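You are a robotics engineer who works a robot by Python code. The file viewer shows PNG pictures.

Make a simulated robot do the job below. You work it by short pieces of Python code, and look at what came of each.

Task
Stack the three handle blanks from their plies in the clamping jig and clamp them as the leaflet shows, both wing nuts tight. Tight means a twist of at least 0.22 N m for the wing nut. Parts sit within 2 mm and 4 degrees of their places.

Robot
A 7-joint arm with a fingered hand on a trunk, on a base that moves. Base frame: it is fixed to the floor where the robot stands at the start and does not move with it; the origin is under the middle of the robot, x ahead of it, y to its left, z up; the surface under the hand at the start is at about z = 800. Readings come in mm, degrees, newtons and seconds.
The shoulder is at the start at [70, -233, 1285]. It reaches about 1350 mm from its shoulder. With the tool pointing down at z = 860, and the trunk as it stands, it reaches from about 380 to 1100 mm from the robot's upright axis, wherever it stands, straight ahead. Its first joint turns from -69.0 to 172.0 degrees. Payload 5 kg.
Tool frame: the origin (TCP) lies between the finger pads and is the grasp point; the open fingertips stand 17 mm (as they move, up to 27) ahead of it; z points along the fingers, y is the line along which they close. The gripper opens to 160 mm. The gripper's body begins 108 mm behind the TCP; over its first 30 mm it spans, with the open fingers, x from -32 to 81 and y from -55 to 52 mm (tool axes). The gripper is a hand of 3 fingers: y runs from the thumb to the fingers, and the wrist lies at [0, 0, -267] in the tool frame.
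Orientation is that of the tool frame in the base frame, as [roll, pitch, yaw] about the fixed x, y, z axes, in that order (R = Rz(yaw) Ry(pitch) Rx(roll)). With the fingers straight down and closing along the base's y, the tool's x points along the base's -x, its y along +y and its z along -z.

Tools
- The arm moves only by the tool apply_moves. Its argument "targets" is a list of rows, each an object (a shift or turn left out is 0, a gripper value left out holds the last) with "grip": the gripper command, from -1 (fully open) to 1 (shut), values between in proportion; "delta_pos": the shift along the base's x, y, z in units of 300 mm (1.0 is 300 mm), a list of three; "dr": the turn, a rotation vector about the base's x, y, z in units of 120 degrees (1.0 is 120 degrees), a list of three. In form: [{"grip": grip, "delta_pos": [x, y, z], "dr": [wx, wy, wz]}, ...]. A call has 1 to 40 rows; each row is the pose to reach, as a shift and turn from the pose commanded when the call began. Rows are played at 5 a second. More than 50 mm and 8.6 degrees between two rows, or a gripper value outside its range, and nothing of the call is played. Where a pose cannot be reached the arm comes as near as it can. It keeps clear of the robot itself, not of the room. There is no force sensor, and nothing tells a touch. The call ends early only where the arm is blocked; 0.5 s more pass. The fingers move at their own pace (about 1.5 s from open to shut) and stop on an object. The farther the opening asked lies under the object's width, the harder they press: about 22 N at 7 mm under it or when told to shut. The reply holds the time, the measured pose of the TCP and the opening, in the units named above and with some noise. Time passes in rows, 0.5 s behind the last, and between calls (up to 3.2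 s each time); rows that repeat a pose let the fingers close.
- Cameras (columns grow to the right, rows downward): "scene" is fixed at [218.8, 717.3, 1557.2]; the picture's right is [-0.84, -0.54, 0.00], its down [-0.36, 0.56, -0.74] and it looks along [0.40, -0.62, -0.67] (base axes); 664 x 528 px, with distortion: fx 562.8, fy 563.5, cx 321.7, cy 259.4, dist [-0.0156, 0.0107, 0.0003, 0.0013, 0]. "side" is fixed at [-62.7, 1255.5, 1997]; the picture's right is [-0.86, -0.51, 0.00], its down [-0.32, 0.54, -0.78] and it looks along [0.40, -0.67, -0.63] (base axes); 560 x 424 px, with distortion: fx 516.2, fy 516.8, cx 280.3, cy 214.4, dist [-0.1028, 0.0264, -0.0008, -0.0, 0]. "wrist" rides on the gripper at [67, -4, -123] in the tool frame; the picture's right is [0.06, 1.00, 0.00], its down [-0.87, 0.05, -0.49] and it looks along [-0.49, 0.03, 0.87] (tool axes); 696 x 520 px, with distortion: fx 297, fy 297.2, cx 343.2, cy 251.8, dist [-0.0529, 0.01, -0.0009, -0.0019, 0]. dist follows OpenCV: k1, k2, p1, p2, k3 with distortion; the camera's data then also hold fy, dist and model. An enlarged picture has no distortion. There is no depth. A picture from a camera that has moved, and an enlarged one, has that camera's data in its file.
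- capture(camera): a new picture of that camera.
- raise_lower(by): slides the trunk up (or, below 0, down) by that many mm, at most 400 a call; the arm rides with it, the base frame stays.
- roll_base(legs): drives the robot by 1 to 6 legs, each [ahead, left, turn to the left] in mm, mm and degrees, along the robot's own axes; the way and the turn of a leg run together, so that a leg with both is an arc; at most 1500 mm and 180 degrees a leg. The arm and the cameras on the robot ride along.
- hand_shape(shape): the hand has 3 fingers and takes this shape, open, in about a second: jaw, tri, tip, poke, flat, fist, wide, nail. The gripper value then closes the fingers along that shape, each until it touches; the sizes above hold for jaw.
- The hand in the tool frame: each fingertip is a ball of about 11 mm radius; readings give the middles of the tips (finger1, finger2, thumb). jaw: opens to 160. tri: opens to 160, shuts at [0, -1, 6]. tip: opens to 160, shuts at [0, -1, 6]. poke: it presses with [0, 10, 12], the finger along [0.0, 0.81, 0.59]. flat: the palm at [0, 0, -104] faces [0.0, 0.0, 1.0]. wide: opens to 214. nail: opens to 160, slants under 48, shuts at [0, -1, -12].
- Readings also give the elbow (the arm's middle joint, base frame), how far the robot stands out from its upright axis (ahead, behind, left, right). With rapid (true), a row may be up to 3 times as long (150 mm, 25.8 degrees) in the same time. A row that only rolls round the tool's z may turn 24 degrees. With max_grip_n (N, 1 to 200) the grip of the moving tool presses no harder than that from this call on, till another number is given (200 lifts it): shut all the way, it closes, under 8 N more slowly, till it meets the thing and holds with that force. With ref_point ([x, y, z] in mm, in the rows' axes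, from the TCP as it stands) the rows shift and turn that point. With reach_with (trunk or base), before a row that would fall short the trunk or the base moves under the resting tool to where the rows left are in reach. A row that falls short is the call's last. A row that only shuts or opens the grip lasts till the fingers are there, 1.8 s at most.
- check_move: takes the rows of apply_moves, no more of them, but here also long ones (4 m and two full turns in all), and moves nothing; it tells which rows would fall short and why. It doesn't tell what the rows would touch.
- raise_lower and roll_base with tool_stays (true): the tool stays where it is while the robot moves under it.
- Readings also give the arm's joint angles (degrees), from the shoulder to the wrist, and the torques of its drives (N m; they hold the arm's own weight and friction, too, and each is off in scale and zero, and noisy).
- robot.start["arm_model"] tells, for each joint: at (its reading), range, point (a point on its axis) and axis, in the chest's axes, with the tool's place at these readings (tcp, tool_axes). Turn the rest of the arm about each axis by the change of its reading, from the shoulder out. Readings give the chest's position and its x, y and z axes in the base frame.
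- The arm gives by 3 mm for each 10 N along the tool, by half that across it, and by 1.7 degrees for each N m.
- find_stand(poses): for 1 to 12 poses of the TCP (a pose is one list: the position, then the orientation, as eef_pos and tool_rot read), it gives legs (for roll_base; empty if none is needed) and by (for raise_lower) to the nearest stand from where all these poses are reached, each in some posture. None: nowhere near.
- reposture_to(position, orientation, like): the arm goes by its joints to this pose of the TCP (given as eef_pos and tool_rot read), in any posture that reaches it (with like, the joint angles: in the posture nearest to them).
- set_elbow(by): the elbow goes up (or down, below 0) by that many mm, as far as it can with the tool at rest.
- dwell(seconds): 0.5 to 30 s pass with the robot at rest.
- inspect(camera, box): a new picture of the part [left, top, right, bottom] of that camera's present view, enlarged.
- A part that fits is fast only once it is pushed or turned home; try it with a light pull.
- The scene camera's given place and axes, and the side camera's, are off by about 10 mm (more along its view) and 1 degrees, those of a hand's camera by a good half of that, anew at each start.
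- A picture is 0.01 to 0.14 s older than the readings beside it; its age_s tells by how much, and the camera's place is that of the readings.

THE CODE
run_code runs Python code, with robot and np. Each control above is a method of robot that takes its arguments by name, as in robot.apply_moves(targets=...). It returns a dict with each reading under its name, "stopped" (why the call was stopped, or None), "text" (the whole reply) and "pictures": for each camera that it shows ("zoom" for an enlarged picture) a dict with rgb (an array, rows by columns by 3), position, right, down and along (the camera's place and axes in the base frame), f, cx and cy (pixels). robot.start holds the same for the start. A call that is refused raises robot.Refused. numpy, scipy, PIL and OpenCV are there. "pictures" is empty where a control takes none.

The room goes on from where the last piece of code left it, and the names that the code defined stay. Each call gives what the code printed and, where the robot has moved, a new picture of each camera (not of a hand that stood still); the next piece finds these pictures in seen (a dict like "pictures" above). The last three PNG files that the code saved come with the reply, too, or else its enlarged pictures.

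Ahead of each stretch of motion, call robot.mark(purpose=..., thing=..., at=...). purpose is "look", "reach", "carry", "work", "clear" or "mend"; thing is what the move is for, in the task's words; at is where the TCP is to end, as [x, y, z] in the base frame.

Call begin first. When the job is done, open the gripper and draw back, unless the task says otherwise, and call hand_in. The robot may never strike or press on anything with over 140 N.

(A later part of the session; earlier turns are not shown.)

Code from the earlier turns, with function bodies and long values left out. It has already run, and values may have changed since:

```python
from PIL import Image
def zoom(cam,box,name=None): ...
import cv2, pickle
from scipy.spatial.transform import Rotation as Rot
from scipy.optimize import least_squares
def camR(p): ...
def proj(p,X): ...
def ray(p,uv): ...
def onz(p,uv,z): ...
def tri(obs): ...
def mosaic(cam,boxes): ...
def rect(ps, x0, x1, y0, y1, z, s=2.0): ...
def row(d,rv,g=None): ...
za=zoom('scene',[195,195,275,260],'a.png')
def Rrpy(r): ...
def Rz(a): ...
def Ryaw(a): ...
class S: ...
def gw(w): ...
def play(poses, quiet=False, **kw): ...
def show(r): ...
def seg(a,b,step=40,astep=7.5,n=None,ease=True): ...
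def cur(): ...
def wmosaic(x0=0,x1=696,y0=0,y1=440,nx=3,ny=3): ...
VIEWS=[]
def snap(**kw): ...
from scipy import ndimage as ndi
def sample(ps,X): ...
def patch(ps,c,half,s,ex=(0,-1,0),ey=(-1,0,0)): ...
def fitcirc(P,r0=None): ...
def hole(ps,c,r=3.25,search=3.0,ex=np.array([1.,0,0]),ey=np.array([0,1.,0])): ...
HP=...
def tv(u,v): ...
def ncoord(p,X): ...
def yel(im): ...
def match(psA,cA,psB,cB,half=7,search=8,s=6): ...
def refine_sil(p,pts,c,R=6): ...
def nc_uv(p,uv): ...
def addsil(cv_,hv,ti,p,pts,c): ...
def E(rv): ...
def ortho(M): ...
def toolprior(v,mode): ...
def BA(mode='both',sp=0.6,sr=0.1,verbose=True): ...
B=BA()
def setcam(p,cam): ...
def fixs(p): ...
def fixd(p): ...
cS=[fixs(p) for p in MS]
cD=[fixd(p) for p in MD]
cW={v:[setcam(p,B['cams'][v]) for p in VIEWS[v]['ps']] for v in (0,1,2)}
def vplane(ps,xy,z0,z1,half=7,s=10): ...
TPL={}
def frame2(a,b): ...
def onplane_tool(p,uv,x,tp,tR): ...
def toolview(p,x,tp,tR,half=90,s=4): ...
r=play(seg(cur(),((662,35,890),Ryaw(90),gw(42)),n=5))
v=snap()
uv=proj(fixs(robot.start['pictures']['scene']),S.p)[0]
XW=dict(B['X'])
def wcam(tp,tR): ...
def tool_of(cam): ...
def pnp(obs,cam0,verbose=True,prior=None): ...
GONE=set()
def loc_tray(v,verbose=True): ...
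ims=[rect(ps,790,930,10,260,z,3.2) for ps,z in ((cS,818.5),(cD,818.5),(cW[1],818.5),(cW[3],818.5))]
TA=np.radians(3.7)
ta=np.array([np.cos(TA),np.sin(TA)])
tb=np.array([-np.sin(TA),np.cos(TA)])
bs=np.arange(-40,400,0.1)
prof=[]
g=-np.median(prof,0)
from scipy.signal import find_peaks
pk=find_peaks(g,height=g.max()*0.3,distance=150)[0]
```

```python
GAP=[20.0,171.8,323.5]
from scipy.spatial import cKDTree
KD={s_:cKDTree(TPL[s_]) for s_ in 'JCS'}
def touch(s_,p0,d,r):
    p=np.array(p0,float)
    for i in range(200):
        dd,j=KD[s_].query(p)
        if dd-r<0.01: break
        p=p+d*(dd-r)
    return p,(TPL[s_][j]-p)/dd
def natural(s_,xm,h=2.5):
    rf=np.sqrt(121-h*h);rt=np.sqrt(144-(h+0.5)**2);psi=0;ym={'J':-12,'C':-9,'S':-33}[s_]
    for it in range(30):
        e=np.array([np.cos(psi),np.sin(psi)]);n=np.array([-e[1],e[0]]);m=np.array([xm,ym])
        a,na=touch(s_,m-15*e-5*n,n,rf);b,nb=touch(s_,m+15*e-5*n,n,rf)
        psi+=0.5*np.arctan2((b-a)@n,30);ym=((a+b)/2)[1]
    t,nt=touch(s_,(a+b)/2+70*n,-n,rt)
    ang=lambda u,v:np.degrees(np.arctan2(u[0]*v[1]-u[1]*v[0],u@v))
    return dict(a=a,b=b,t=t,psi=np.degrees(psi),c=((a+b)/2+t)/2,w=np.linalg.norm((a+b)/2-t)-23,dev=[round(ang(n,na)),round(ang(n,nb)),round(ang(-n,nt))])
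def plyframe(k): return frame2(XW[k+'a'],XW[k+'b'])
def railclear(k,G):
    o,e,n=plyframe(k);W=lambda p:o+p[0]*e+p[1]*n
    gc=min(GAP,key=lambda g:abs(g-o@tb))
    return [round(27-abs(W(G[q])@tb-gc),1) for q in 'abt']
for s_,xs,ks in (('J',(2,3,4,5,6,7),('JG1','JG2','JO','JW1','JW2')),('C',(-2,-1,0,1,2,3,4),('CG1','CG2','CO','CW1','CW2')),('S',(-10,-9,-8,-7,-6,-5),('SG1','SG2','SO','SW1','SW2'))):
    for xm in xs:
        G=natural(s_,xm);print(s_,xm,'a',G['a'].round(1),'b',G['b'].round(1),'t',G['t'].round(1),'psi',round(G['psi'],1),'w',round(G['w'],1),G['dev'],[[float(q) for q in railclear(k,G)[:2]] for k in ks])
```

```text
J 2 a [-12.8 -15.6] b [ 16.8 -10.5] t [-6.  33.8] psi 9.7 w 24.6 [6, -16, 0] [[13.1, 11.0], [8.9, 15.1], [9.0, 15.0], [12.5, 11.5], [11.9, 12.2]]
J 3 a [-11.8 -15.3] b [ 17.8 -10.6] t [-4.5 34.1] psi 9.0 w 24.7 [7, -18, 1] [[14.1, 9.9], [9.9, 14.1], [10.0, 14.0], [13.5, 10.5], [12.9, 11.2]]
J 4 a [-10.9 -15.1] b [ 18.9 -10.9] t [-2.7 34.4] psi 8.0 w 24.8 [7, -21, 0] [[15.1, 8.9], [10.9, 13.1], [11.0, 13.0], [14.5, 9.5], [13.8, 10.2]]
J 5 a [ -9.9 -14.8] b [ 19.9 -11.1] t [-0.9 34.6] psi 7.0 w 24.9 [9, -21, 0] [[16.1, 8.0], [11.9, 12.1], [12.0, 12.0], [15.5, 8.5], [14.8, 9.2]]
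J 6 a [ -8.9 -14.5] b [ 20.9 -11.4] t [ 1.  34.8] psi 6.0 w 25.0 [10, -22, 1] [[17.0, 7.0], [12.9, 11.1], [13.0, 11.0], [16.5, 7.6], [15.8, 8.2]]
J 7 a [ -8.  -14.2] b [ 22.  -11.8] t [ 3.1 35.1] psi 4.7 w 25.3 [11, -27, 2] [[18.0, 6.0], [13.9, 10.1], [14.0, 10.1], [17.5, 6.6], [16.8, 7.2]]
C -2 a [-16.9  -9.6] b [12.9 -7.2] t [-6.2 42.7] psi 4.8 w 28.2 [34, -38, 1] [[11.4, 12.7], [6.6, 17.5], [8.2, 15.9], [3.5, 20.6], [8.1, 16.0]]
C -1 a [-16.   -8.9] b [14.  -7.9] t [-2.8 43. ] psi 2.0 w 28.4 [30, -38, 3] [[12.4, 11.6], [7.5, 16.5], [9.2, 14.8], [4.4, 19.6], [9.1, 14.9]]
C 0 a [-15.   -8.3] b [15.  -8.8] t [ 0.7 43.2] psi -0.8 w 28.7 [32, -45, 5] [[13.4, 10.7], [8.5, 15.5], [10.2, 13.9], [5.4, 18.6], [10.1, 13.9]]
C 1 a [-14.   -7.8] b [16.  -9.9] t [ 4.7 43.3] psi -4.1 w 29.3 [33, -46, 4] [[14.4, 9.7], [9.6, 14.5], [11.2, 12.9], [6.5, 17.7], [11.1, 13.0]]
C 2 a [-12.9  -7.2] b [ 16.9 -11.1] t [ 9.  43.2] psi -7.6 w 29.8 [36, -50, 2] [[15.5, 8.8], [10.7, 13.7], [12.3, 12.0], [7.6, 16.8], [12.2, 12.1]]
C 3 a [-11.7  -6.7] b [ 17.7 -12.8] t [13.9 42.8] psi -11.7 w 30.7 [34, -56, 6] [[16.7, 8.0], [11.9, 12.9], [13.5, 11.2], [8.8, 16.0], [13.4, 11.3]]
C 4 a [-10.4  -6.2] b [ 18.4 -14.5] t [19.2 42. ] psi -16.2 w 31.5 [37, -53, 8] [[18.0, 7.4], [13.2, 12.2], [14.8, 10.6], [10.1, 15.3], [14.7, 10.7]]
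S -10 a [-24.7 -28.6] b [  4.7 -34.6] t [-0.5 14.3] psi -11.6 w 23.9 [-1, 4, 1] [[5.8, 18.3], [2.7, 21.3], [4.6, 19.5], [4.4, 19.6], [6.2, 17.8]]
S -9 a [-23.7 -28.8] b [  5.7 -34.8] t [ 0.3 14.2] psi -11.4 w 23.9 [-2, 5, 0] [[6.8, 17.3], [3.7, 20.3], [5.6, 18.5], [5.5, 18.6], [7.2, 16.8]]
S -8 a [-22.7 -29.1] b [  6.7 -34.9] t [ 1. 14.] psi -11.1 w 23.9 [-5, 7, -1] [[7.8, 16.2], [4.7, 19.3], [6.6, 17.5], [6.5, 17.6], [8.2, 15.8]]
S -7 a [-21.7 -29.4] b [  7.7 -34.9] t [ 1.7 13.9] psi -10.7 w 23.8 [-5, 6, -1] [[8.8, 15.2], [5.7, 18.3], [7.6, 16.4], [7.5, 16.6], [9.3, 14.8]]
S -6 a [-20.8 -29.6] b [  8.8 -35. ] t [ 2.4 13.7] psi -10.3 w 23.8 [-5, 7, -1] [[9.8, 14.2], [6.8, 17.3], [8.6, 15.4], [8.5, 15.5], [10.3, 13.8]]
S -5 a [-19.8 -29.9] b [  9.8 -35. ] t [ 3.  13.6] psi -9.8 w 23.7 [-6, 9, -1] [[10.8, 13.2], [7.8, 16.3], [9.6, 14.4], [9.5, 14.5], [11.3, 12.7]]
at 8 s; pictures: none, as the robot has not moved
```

```python
def path(way,blend=25,v=42,w=7.8,v0=8,v1=5,acc=14):
    """way: list of (p,R,g) after the current pose; corners are rounded; returns rows"""
    W=[cur()]+[(np.array(p,float),R,g) for p,R,g in way]
    # unwrap rotation as piecewise geodesic, dense polyline
    D=[W[0]]
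    for a,b in zip(W[:-1],W[1:]): D+=seg(a,b,step=1.0,astep=w/v)
    P=np.array([d[0] for d in D]);G=np.array([d[2] for d in D]);Q=Rot.from_matrix(np.array([d[1] for d in D])).as_quat()
    for i in range(1,len(Q)):
        if Q[i]@Q[i-1]<0:Q[i]*=-1
    A=np.c_[P,Q,G]
    if blend>0 and len(way)>1:
        k=int(min(blend,len(A)-1));Ap=np.r_[2*A[0]-A[k:0:-1],A,2*A[-1]-A[-2:-k-2:-1]];ker=np.hanning(2*k+3)[1:-1];ker/=ker.sum()
        A=np.stack([np.convolve(Ap[:,j],ker,'valid') for j in range(A.shape[1])],1)
    Rr=Rot.from_quat(A[:,3:7]);ds=np.maximum(np.linalg.norm(np.diff(A[:,:3],axis=0),axis=1),(Rr[1:]*Rr[:-1].inv()).magnitude()*180/np.pi*v/w)
    s=np.r_[0,np.cumsum(ds)];L=s[-1]
    vel=np.minimum(v,np.minimum(np.sqrt(v0**2+2*acc*s),np.sqrt(v1**2+2*acc*0.6*(L-s))))
    t=np.r_[0,np.cumsum(ds/((vel[1:]+vel[:-1])/2))];n=max(1,int(np.ceil(t[-1])));ti=np.arange(1,n+1)*t[-1]/n
    Bq=np.stack([np.interp(ti,t+np.arange(len(t))*1e-9,A[:,j]) for j in range(8)],1);Bq[-1]=A[-1]
    return [(b[:3],Rot.from_quat(b[3:7]).as_matrix(),float(np.clip(b[7],-1,1))) for b in Bq]
def best_grasp(k,bias=0.0):
    s_=k[0];lo,hi={'J':(-2,9),'C':(-4,6),'S':(-9,3)}[s_]
    for it in range(10):
        xm=(lo+hi)/2;G=natural(s_,xm);c=railclear(k,G)
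        if c[0]<c[1]+bias: lo=xm
        else: hi=xm
    o,e,n=plyframe(k);G['cw']=o+G['c'][0]*e+G['c'][1]*n
    G['yaw']=np.degrees(np.arctan2(e[1],e[0]))+G['psi']+180;G['clear']=c;G['k']=k
    return G
for k in HP:
    G=best_grasp(k);print(k,G['cw'].round(1),round(G['yaw'],1),'psi',round(G['psi'],1),'t',G['t'].round(1),'w',round(G['w'],1),G['dev'],[float(c) for c in G['clear']])
S.off=np.array([1.0,2.0,1.4]);S.roff=E([0.2,-0.1,-0.08])
def cmd(p,R,g): return (np.array(p,float)-S.off,S.roff.T@R,g)
ZG=B['zply']+8.0
G=best_grasp('SG2')
robot.mark(purpose='reach',thing='grey S ply',at=[*G['cw'].round(1).tolist(),round(ZG,1)])
r=play(path([cmd([*G['cw'],ZG+40],Ryaw(G['yaw']),gw(40)),cmd([*G['cw'],ZG+24],Ryaw(G['yaw']),gw(40))],blend=15))
v=snap(x0=120,x1=580,y0=60,y1=400,nx=2,ny=2);loc_tray(v)
def szoom(X,name=None,hw=45,cam='scene'):
    p=(fixs if cam=='scene' else fixd)(robot.start['pictures'][cam]);uv=proj(p,X)[0]
    return (fixs if cam=='scene' else fixd)(zoom(cam,[int(uv[0]-hw),int(uv[1]-hw*0.8),int(uv[0]+hw),int(uv[1]+hw*0.8)],name))
v['hs']=szoom(S.p,'a.png',55)
```

```text
JW1 [801.6 377.2] 96.4 psi 10.1 t [-6.9 33.7] w 24.5 [6, -17, 0] [12.0, 12.1, 24.7]
CG1 [732.4 372.4] 95.6 psi 3.1 t [-4.1 42.9] w 28.3 [33, -38, 2] [12.0, 12.0, 25.2]
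CW1 [649.6 354.5] 67.7 psi -24.8 t [29.6 39.6] w 33.3 [39, -48, 7] [12.9, 14.2, 3.0]
CG2 [582.1 354.9] 78.8 psi -13.7 t [16.3 42.5] w 31.1 [34, -54, 5] [12.5, 12.6, 13.1]
JW2 [510.8 358.2] 96.0 psi 9.6 t [-5.9 33.9] w 24.6 [6, -16, 0] [12.0, 12.1, 25.1]
CW2 [817.1 221.1] 85.2 psi -7.3 t [ 8.7 43.2] w 29.8 [36, -50, 3] [12.1, 12.2, 19.2]
SO [709.7 217.8] 92.9 psi -8.9 t [ 4.5 13.3] w 23.7 [-6, 5, -4] [12.0, 12.0, 26.4]
SW1 [634.8 213. ] 93.0 psi -8.8 t [ 4.6 13.3] w 23.7 [-6, 5, -4] [11.9, 12.1, 26.5]
JO [587. 210.] 93.4 psi 7.0 t [-0.9 34.6] w 24.9 [9, -21, 0] [12.0, 12.0, 26.8]
CO [519.6 202. ] 85.5 psi -7.0 t [ 8.3 43.2] w 29.7 [35, -51, 3] [12.1, 12.2, 19.5]
JG1 [821.8  74.5] 96.8 psi 10.5 t [-7.8 33.6] w 24.5 [6, -12, -1] [12.0, 12.1, 24.4]
SG1 [722.   66.3] 92.5 psi -9.3 t [ 3.7 13.5] w 23.7 [-6, 4, -3] [11.9, 12.1, 26.1]
JG2 [669.   63.2] 93.3 psi 7.0 t [-0.8 34.6] w 24.9 [8, -21, 0] [11.9, 12.1, 26.7]
SG2 [574.1  57.2] 93.7 psi -8.1 t [ 5.7 13.1] w 23.6 [-6, 8, 0] [11.9, 12.1, 26.9]
SW2 [494.9  51.5] 92.3 psi -9.5 t [ 3.4 13.5] w 23.7 [-6, 8, -3] [12.0, 12.1, 25.9]
t 10.2 pos [572.4, 55.8, 851.9] err [-0.7  0.6  1.7] [ 0.39  0.11 -0.2 ] w 42.0 tips [[14.7, 31.0, 7.4], [-16.0, 31.7, 6.3], [0.4, -32.8, 5.3]] stopped None
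   q [106.3, 11.4, -119.0, 118.9, -60.1, 2.2, 10.4] tq [50.29, 3.01, 19.37, -0.78, 0.04, 0.02, 0.38]
marks 6 {'COb': 0.05, 'JOb': 0.01, 'SG2a': 0.01, 'SG2b': 0.01, 'SW1b': 0.02, 'SW2b': 0.02} 
 true-read [ 1.15 -0.14  0.33] true-cmd [0.71 0.19 1.67] [ 0.32  0.13 -0.22]
at 10 s; pictures: scene, wrist, side, a.png
```

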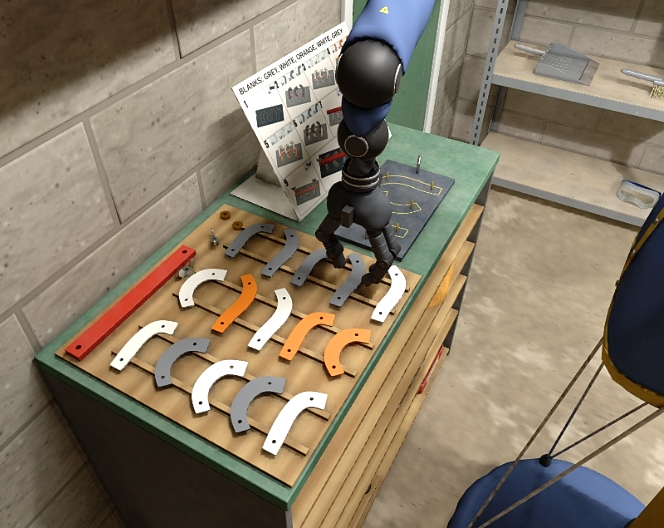

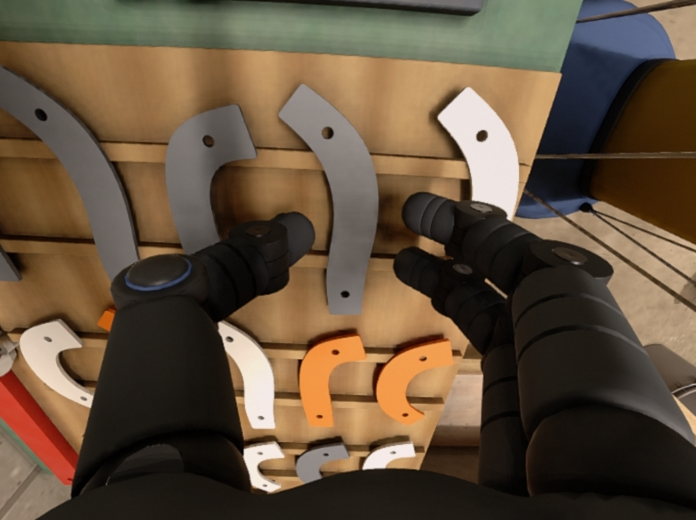

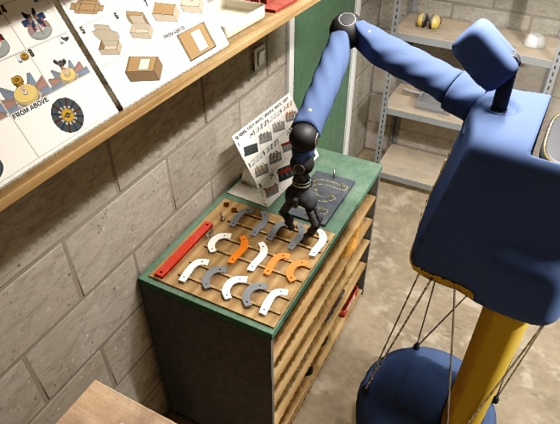

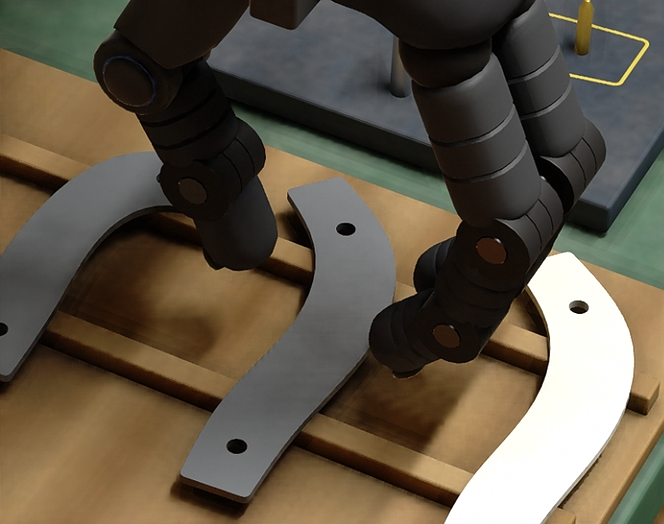

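```python
def circle3(p,C,r,n=60):
    d=C-p['position'];L=np.linalg.norm(d);d/=L;u=np.cross(d,[0.3,0.2,1]);u/=np.linalg.norm(u);w=np.cross(d,u)
    t=np.linspace(0,2*np.pi,n);return proj(p,C+r*L/np.sqrt(L*L-r*r)*(np.cos(t)[:,None]*u+np.sin(t)[:,None]*w))
def draw(p,curves,sc=1,col=(0,255,0)):
    im=cv2.resize(np.ascontiguousarray(p['rgb']),None,fx=sc,fy=sc,interpolation=cv2.INTER_CUBIC)
    for c in curves: cv2.polylines(im,[np.round(((c+0.5)*sc-0.5)*16).astype(np.int32)],False,col,1,cv2.LINE_AA,4)
    return im
v=VIEWS[-1];tips=np.array([[15,31.3,6],[-15,31.3,6],[0,-32.6,5.2]]);Cs=[v['tp']+v['tR']@t for t in tips]
p=szoom(np.mean(Cs,0)+[0,0,5],hw=36);a=draw(p,[circle3(p,C,r) for C,r in zip(Cs,(11,11,12))],1.5)
p=setcam(zoom('wrist',[255,170,475,310]),v['cam']);b=draw(p,[circle3(p,C,r) for C,r in zip(Cs,(11,11,12))],1.5)
Image.fromarray(a).save('a.png');Image.fromarray(b).save('b.png')
# heights of tray and rails
for nm,obs in (('tray corner',[(fixs(za),(248,72)),(setcam(seen['wrist'],v['cam']),(0,0))]),): pass
im=rect(cS,470,500,-20,20,808.6,12);im2=rect([setcam(q,v['cam']) for q in v['ps']],470,500,-20,20,808.6,12)
ims=[rect(ps,450,650,-30,50,808.6,4) for ps in (cS,[setcam(q,v['cam']) for q in v['ps']],cW[1])]
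Image.fromarray(np.hstack(ims)).save('c.png')
```

```text
at 10 s; pictures: a.png, b.png, c.png
```

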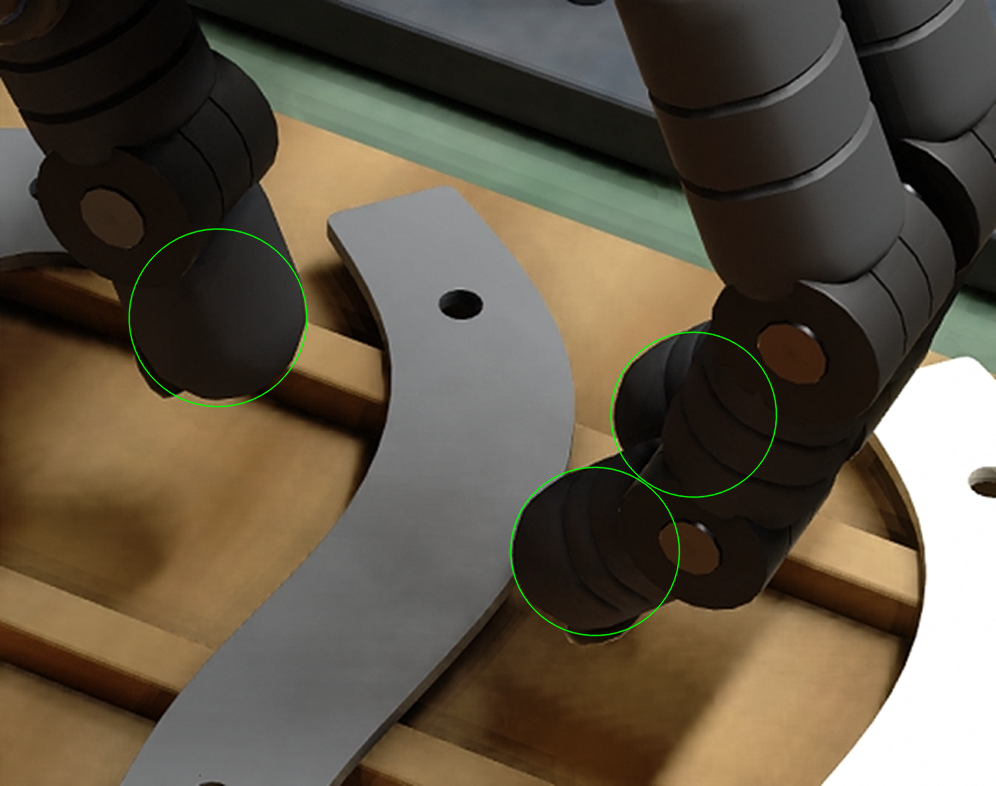

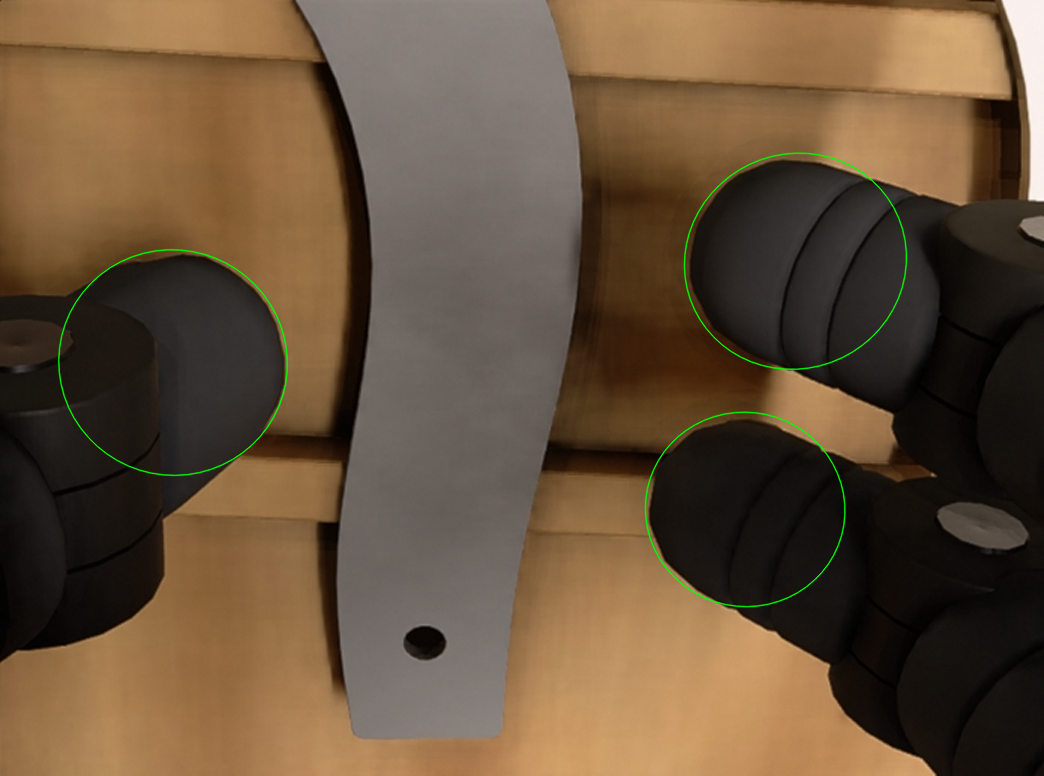

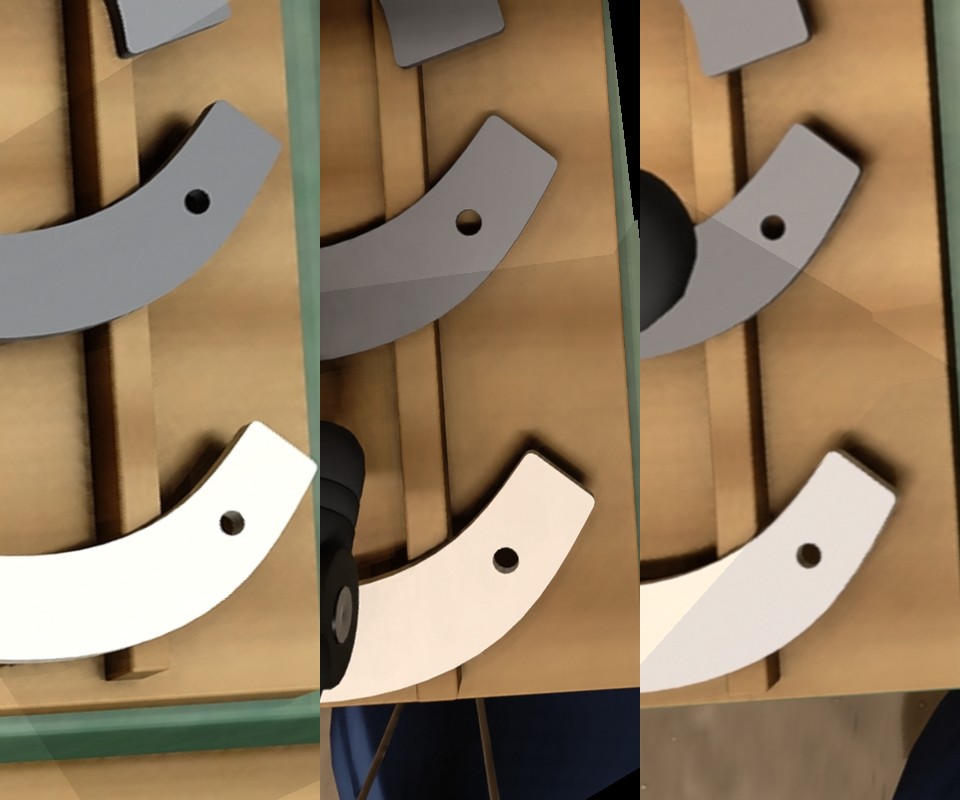

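```python
def upd(v):
    S.off=v['tp']-v['cp'];S.roff=v['tR']@v['cR'].T
upd(v)
Rg=Ryaw(G['yaw'])
rows=path([cmd([*G['cw'],ZG],Rg,gw(38))],v=12,v1=3)
rows+=[rows[-1]]+[cmd([*G['cw'],ZG],Rg,gw(G['w']-6))]*2
r=play(rows,max_grip_n=10)
v=snap(x0=200,x1=500,y0=30,y1=360,nx=1,ny=2);GONE.add('SG2')
p=szoom(S.p,'a.png',50)
robot.mark(purpose='carry',thing='grey S ply',at=[627,-287,845])
if 19<r['width']<27:
    r=play(path([cmd([*G['cw'],ZG+50],Rg,S.g)],v=25,v0=4))
    v=snap(x0=200,x1=500,y0=30,y1=360,nx=1,ny=2)
    v['hs']=szoom(S.p,'b.png',50)
```

```text
t 12.8 pos [574.2, 59.1, 827.1] err [0.8 2.1 1.2] [0.11 0.22 0.15] w 22.8 tips [[15.6, 20.1, 6.2], [-15.7, 20.8, 6.5], [0.2, -20.7, 4.3]] stopped None
   q [104.3, 10.4, -120.0, 117.7, -59.9, 0.4, 9.5] tq [49.54, 1.94, 18.96, -1.11, -0.12, -0.04, 0.5]
t 14.1 pos [573.7, 57.4, 877.7] err [0.3 0.4 1.8] [0.21 0.22 0.15] w 18.2 tips [[14.8, 18.8, 5.9], [-15.4, 19.0, 6.9], [-0.3, -20.5, 4.6]] stopped None
   q [108.4, 11.5, -117.5, 119.6, -61.3, 4.5, 10.7] tq [49.75, 1.79, 19.17, -1.95, -0.12, 0.17, 0.41]
at 14 s; pictures: scene, wrist, side, a.png, b.png
```

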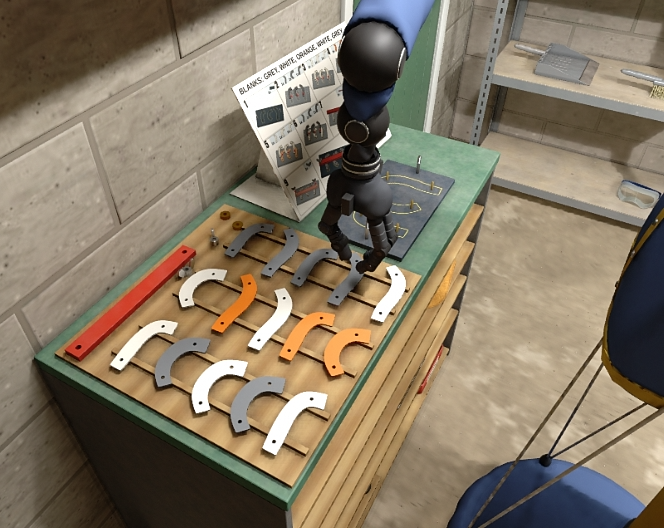

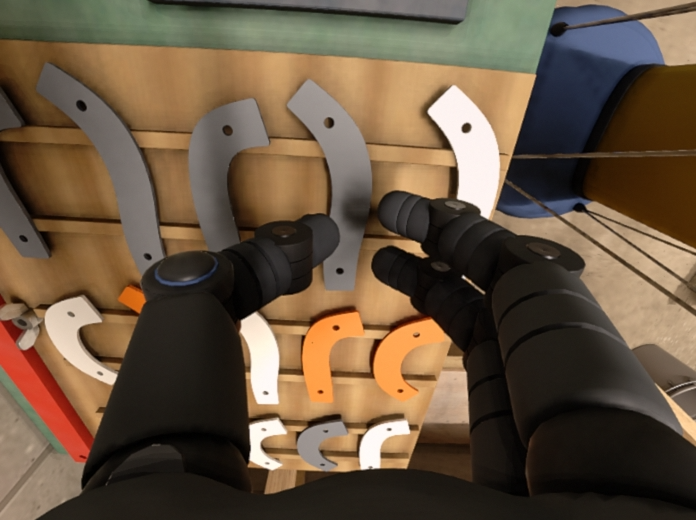

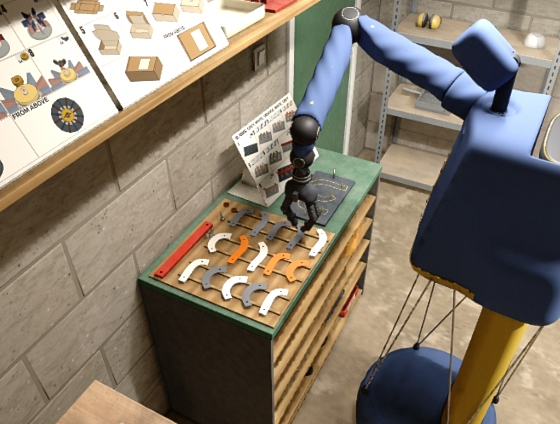

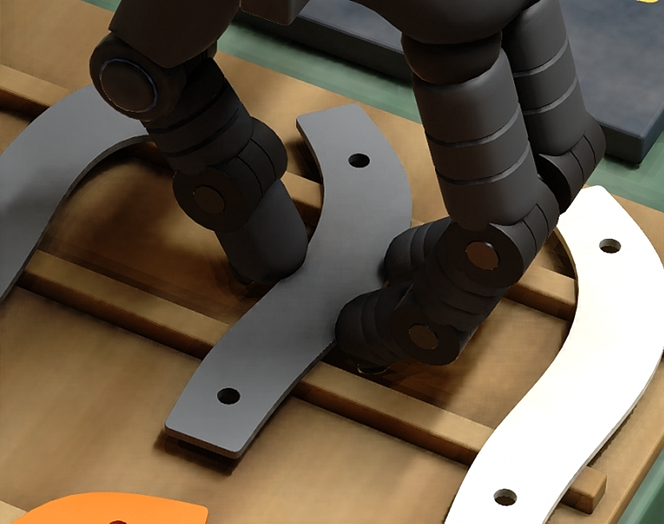

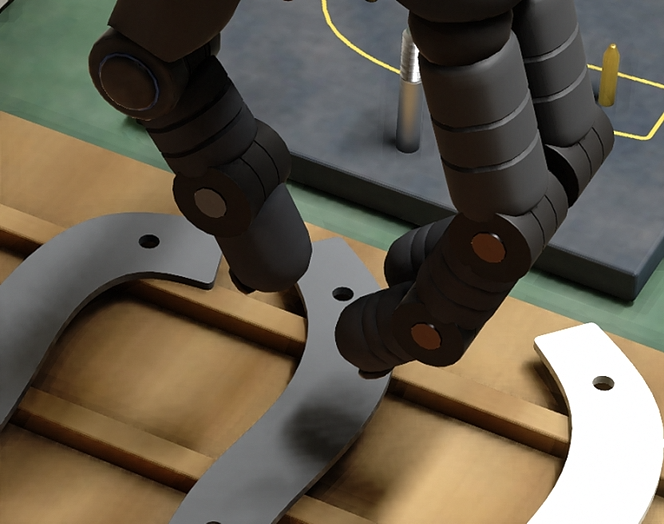

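```python
GONE.discard('SG2')
v=VIEWS[-2];GONE.add('SG2');loc_tray(v);GONE.discard('SG2')
print(v['tp'],v['tips'])
ps=[setcam(q,v['cam']) for q in v['ps']]
Cs=[v['tp']+v['tR']@t for t in v['tips']]
for q in 'ab': print(q,hole(ps,XW['SG2'+q],r=3.05),XW['SG2'+q])
Image.fromarray(draw(ps[1],[circle3(ps[1],C,r) for C,r in zip(Cs,(11,11,12))],1.8)).save('a.png')
Image.fromarray(draw(p,[circle3(p,C,r) for C,r in zip(Cs,(11,11,12))],1)[150:450,150:520]).resize((1110,900),Image.BICUBIC).save('b.png')
v=VIEWS[-1];GONE.add('SG2');loc_tray(v);GONE.discard('SG2');ps=[setcam(q,v['cam']) for q in v['ps']]
for q in 'ab': print(q,hole(ps,XW['SG2'+q],r=3.05),XW['SG2'+q])
print(S.log[-2][3]['text'])
```

```text
marks 2 {'COb': 0.0, 'JOb': 0.0} 
 true-read [-0.52 -0.81  0.02] true-cmd [0.99 0.7  1.71] [0.03 0.17 0.19]
[574.38371767  57.74316477 827.64364041] [[ 15.6  20.1   6.2]
 [-15.7  20.8   6.5]
 [  0.2 -20.7   4.3]]
a (array([574.61564209, 111.89244784, 819.59918389]), np.float64(3.0202292273485667), np.float64(0.017733399866276534), np.float32(10.636803)) [572.85586128 112.04369748 819.59918389]
b (array([592.76972527,  10.51300067, 819.59918389]), np.float64(3.0733111819949026), np.float64(0.015768280590575), np.float32(9.023132)) [593.94916316  11.27621972 819.59918389]
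marks 6 {'COa': 0.02, 'JG2b': 0.05, 'JOa': 0.01, 'JOb': 0.01, 'SW1a': 0.02, 'SW2b': 0.04} 
 true-read [ 0.01 -0.04 -0.16] true-cmd [0.94 0.14 2.1 ] [0.01 0.21 0.16]
a (array([577.31493825, 111.98605335, 819.59918389]), np.float64(3.007515495987892), np.float64(0.027959187832364174), np.float32(5.349251)) [572.85586128 112.04369748 819.59918389]
b (array([595.8520697 ,  10.68347639, 819.59918389]), np.float64(3.0656303286308755), np.float64(0.0221069159052929), np.float32(5.5626907)) [593.94916316  11.27621972 819.59918389]
time: 12.8
eef_pos: [574.2, 59.1, 827.1]
tool_rot: [179.9, -0.2, -85.9]
width: 22.8
shape: tip
fingertips: [[15.6, 20.1, 6.2], [-15.7, 20.8, 6.5], [0.2, -20.7, 4.3]]
joint angles: [104.3, 10.4, -120.0, 117.7, -59.9, 0.4, 9.5]
joint torques: [49.54, 1.94, 18.96, -1.11, -0.12, -0.04, 0.5]
elbow: [615.4, -304.2, 1406.7]
joints allow a turn about the tool's z of: [160.0, -190.0]
trunk travel left (down, up): [-675.0, 265.0]
robot x, y, heading: [2.9, -2.9, 0.1]
stands out: [700.0, 280.0, 280.0, 398.0]
chest position: [5.9, -2.9, 1284.3]
chest axes: [[1.0, 0.0, -0.0046], [0.0, 1.0, 0.0019], [0.0046, -0.0019, 1.0]]
at 14 s; pictures: a.png, b.png
```

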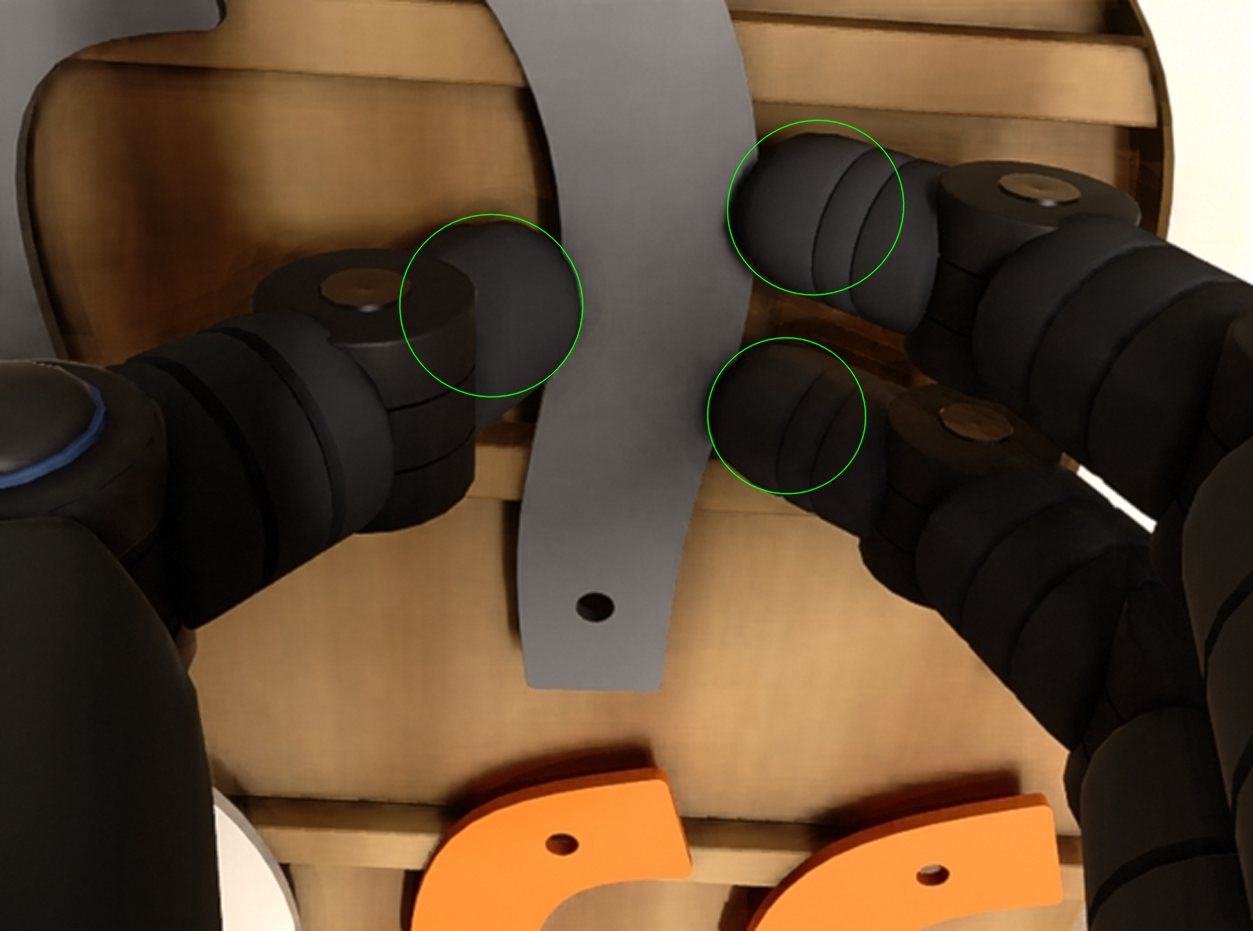

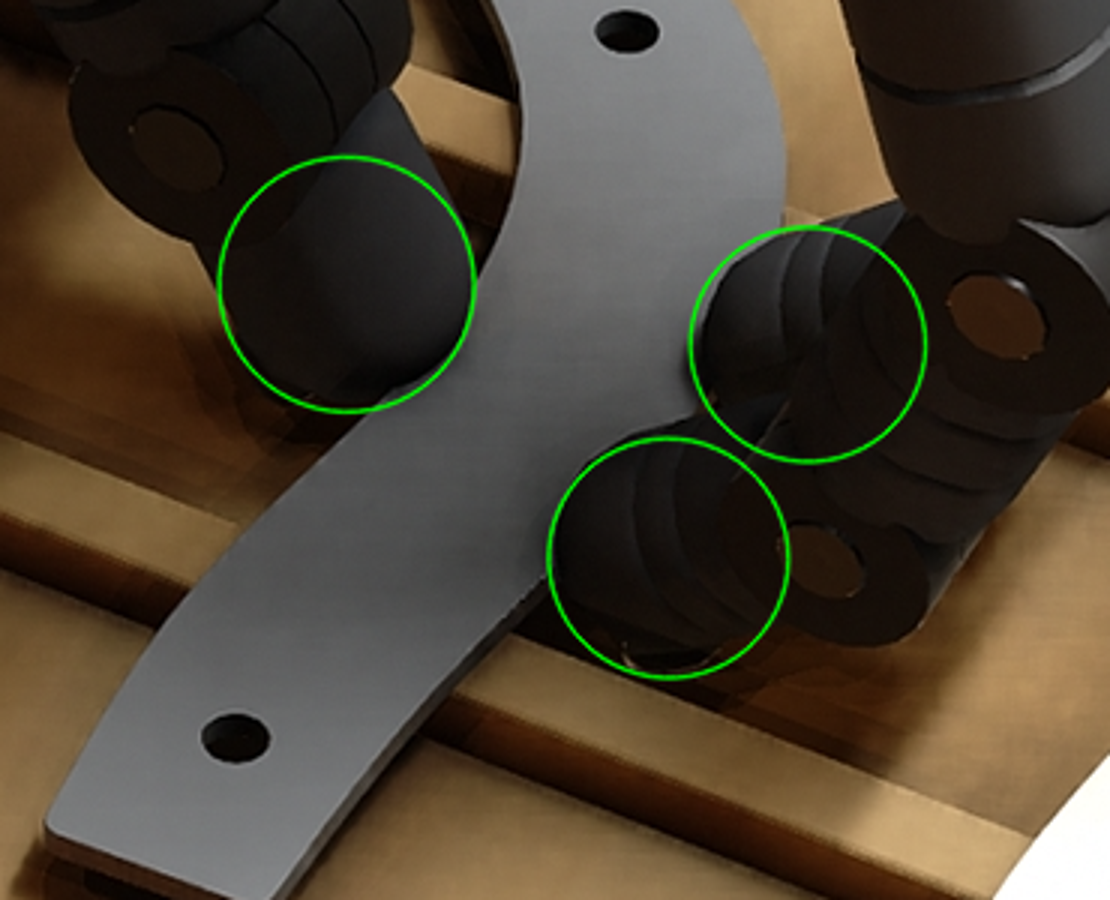

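```python
for q in 'ab': XW['SG2'+q]=hole(ps,XW['SG2'+q],r=3.05,search=5)[0]
print(XW['SG2a'],XW['SG2b'],np.linalg.norm(XW['SG2a']-XW['SG2b']))
for vi,uvs in ((4,(('f1 dip',(483,208),27),('th dip',(255,231),13),('th pip',(159,269),15),('f1 pip',(568,256),28))),(6,(('f1 dip',(454,205),27),('th dip',(284,230),13),('th pip',(187,265),15),('f1 pip',(543,250),28)))):
    vv=VIEWS[vi];w_=setcam(seen['wrist'],vv['cam'])
    print([(nm,onplane_tool(w_,uv,x,vv['tp'],vv['tR']).round(1)) for nm,uv,x in uvs])
G=best_grasp('SG2');Rg=Ryaw(G['yaw']);upd(VIEWS[-1]);S.off=np.array([0.95,0.5,1.7])
ZG=824.8
robot.mark(purpose='mend',thing='grey S ply',at=[*G['cw'].round(1).tolist(),ZG])
rows=path([cmd([*G['cw'],ZG+30],Rg,gw(38)),cmd([*G['cw'],ZG],Rg,gw(38))],v=16,v1=2,blend=10)
r=play(rows)
v=snap(x0=120,x1=580,y0=30,y1=400,nx=2,ny=2);loc_tray(v);print(v['tp'])
p=szoom(S.p,'a.png',40)
```

```text
[577.3154602  111.98647277 819.59918389] [595.8520697   10.68347639 819.59918389] 102.98496475966414
[('f1 dip', array([ 27. ,  49. , -15.3])), ('th dip', array([ 13. , -43.2, -19.4])), ('th pip', array([ 15. , -63.7, -53.3])), ('f1 pip', array([ 28. ,  58.5, -54.9]))]
[('f1 dip', array([ 27. ,  37.4, -13.9])), ('th dip', array([ 13. , -31.8, -17. ])), ('th pip', array([ 15. , -56.4, -50.2])), ('f1 pip', array([ 28. ,  52.5, -51.9]))]
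t 15.5 pos [577.4, 57.0, 826.5] err [1.2 0.6 3.4] [ 0.12  0.11 -0.05] w 37.9 tips [[15.0, 29.4, 6.5], [-15.0, 29.1, 6.0], [0.3, -29.6, 4.8]] stopped None
   q [104.3, 10.7, -120.2, 117.5, -59.5, 0.1, 10.9] tq [48.02, 1.71, 19.3, -0.78, 0.08, -0.27, 0.34]
marks 6 {'COb': 0.04, 'JG2b': 0.02, 'JOb': 0.01, 'SG1a': 0.02, 'SG2b': 0.03, 'SW2b': 0.04} 
 true-read [0.61 0.17 0.21] true-cmd [1.67 0.7  3.59] [0.02 0.01 0.01]
[577.90287123  57.09131011 826.6894406 ]
at 15 s; pictures: scene, wrist, side, a.png
```

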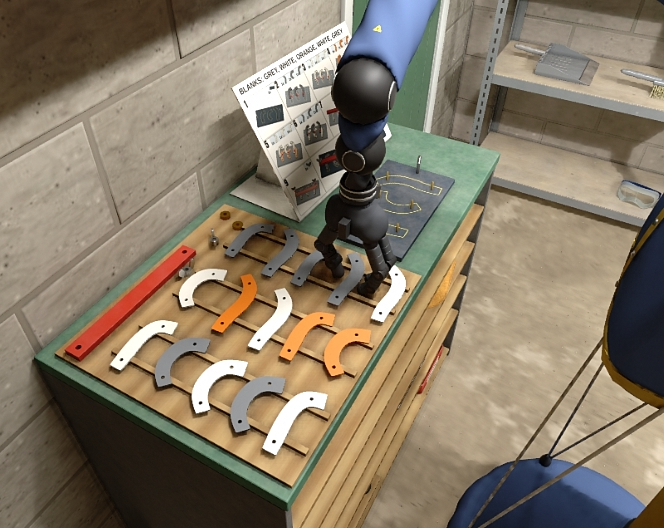

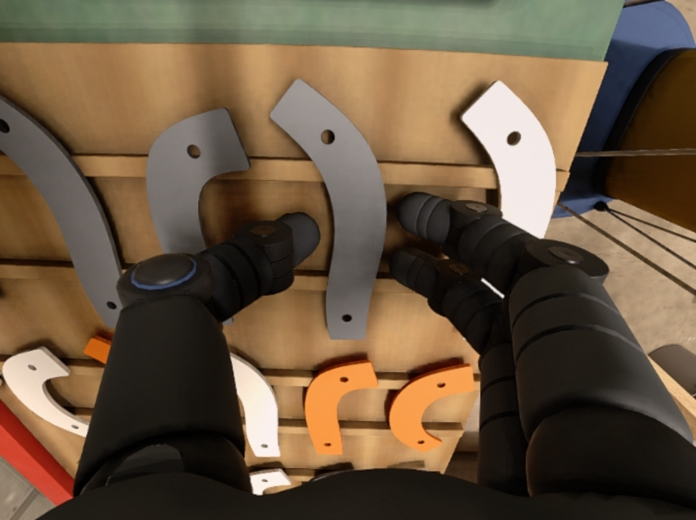

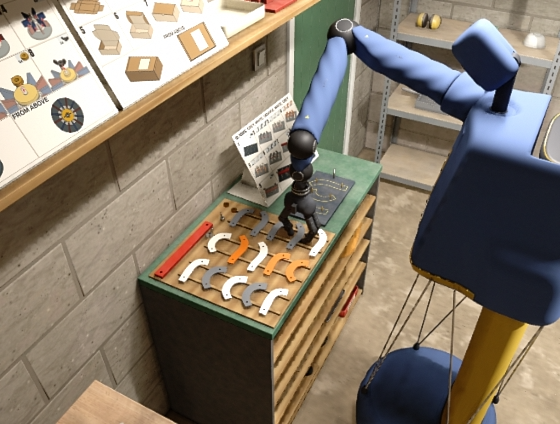

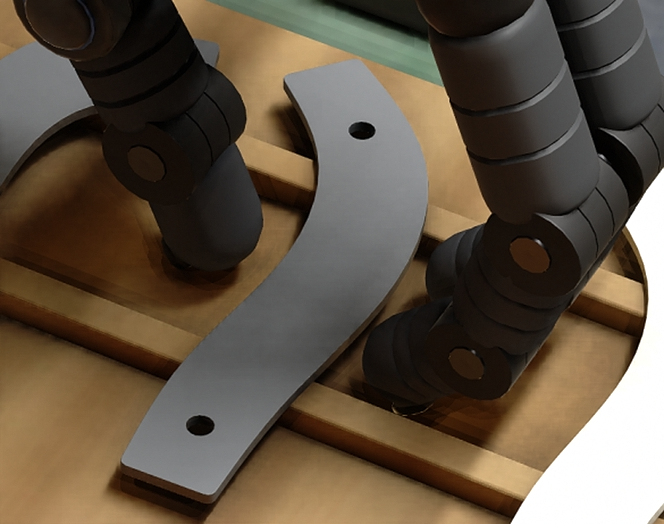

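```python
p1=S.p+[0,0,1.0]
r=play([(p1,S.R,1.0)]*5,max_grip_n=5)
v=snap(x0=200,x1=500,y0=30,y1=360,nx=1,ny=2)
Image.fromarray(v['ps'][1]['rgb']).save('b.png')
p=szoom(S.p,'a.png',40)
```

```text
t 16.9 pos [576.0, 58.7, 827.0] err [-0.2  2.3  2.9] [ 0.12  0.01 -0.05] w 21.3 tips [[14.8, 21.8, 6.1], [-15.0, 20.7, 6.0], [0.1, -21.3, 5.2]] stopped None
   q [104.4, 10.7, -120.1, 117.7, -59.6, 0.0, 11.1] tq [49.33, 2.73, 18.88, -0.36, -0.05, 0.28, 0.35]
at 17 s; pictures: scene, wrist, side, b.png, a.png
```

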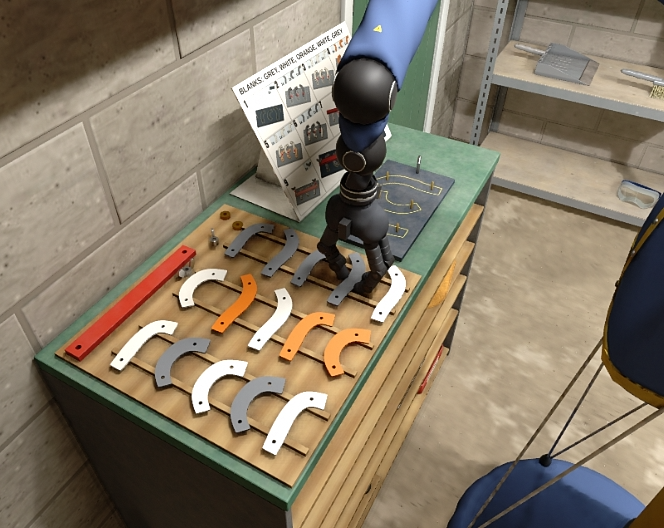

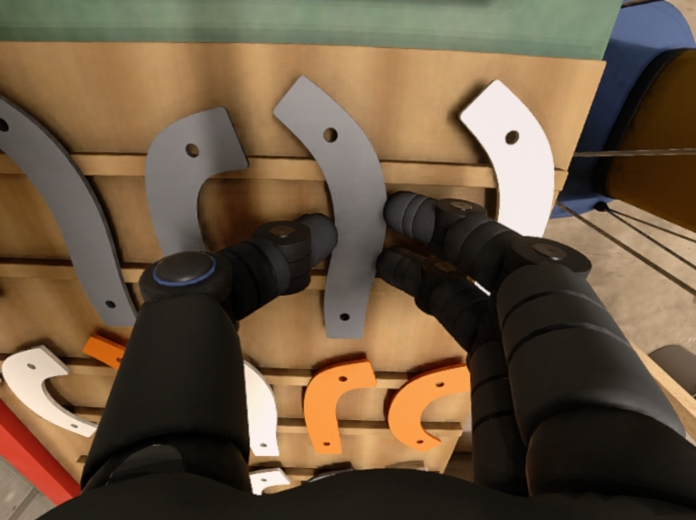

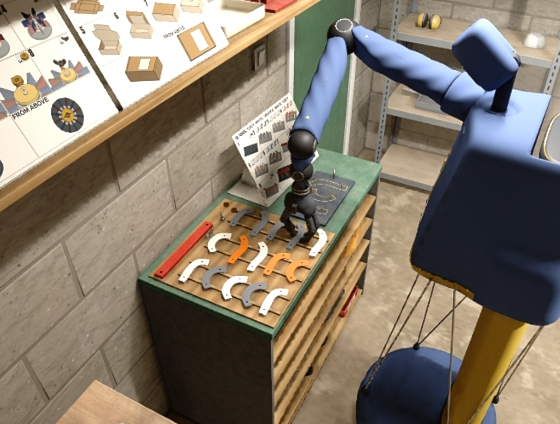

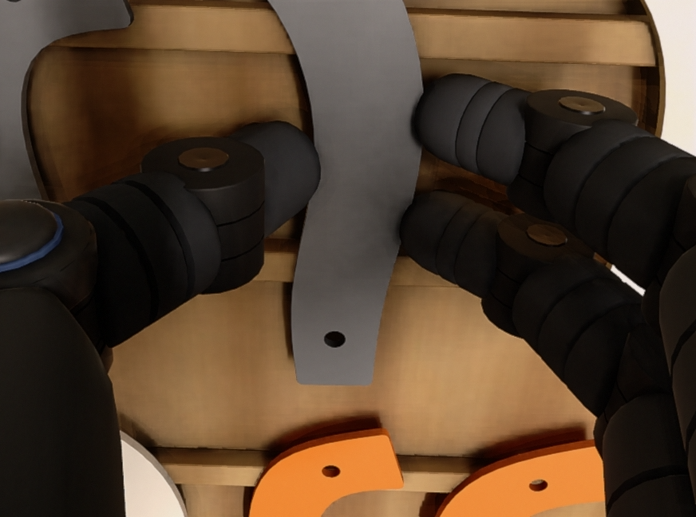

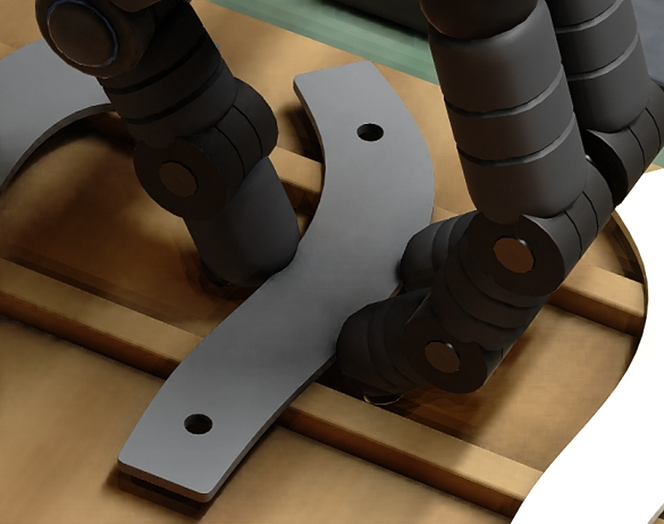

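```python
robot.mark(purpose='carry',thing='grey S ply',at=[627,-287,845])
r=play([(S.p+[0,0,dz],S.R,1.0) for dz in (3,8,16,24)])
v=snap(x0=200,x1=500,y0=30,y1=360,nx=1,ny=2)
Image.fromarray(v['ps'][1]['rgb']).save('b.png')
p=szoom(S.p,'a.png',40)
```

```text
t 18.2 pos [576.8, 58.3, 849.3] err [0.6 1.9 1.2] [ 0.12  0.11 -0.05] w 21.2 tips [[14.8, 21.8, 6.1], [-15.0, 20.7, 6.0], [-0.8, -22.2, 5.3]] stopped None
   q [105.9, 11.2, -118.8, 118.5, -60.5, 1.7, 11.6] tq [49.46, 2.04, 19.92, -1.29, 0.01, 0.15, 0.4]
at 18 s; pictures: scene, wrist, side, b.png, a.png
```

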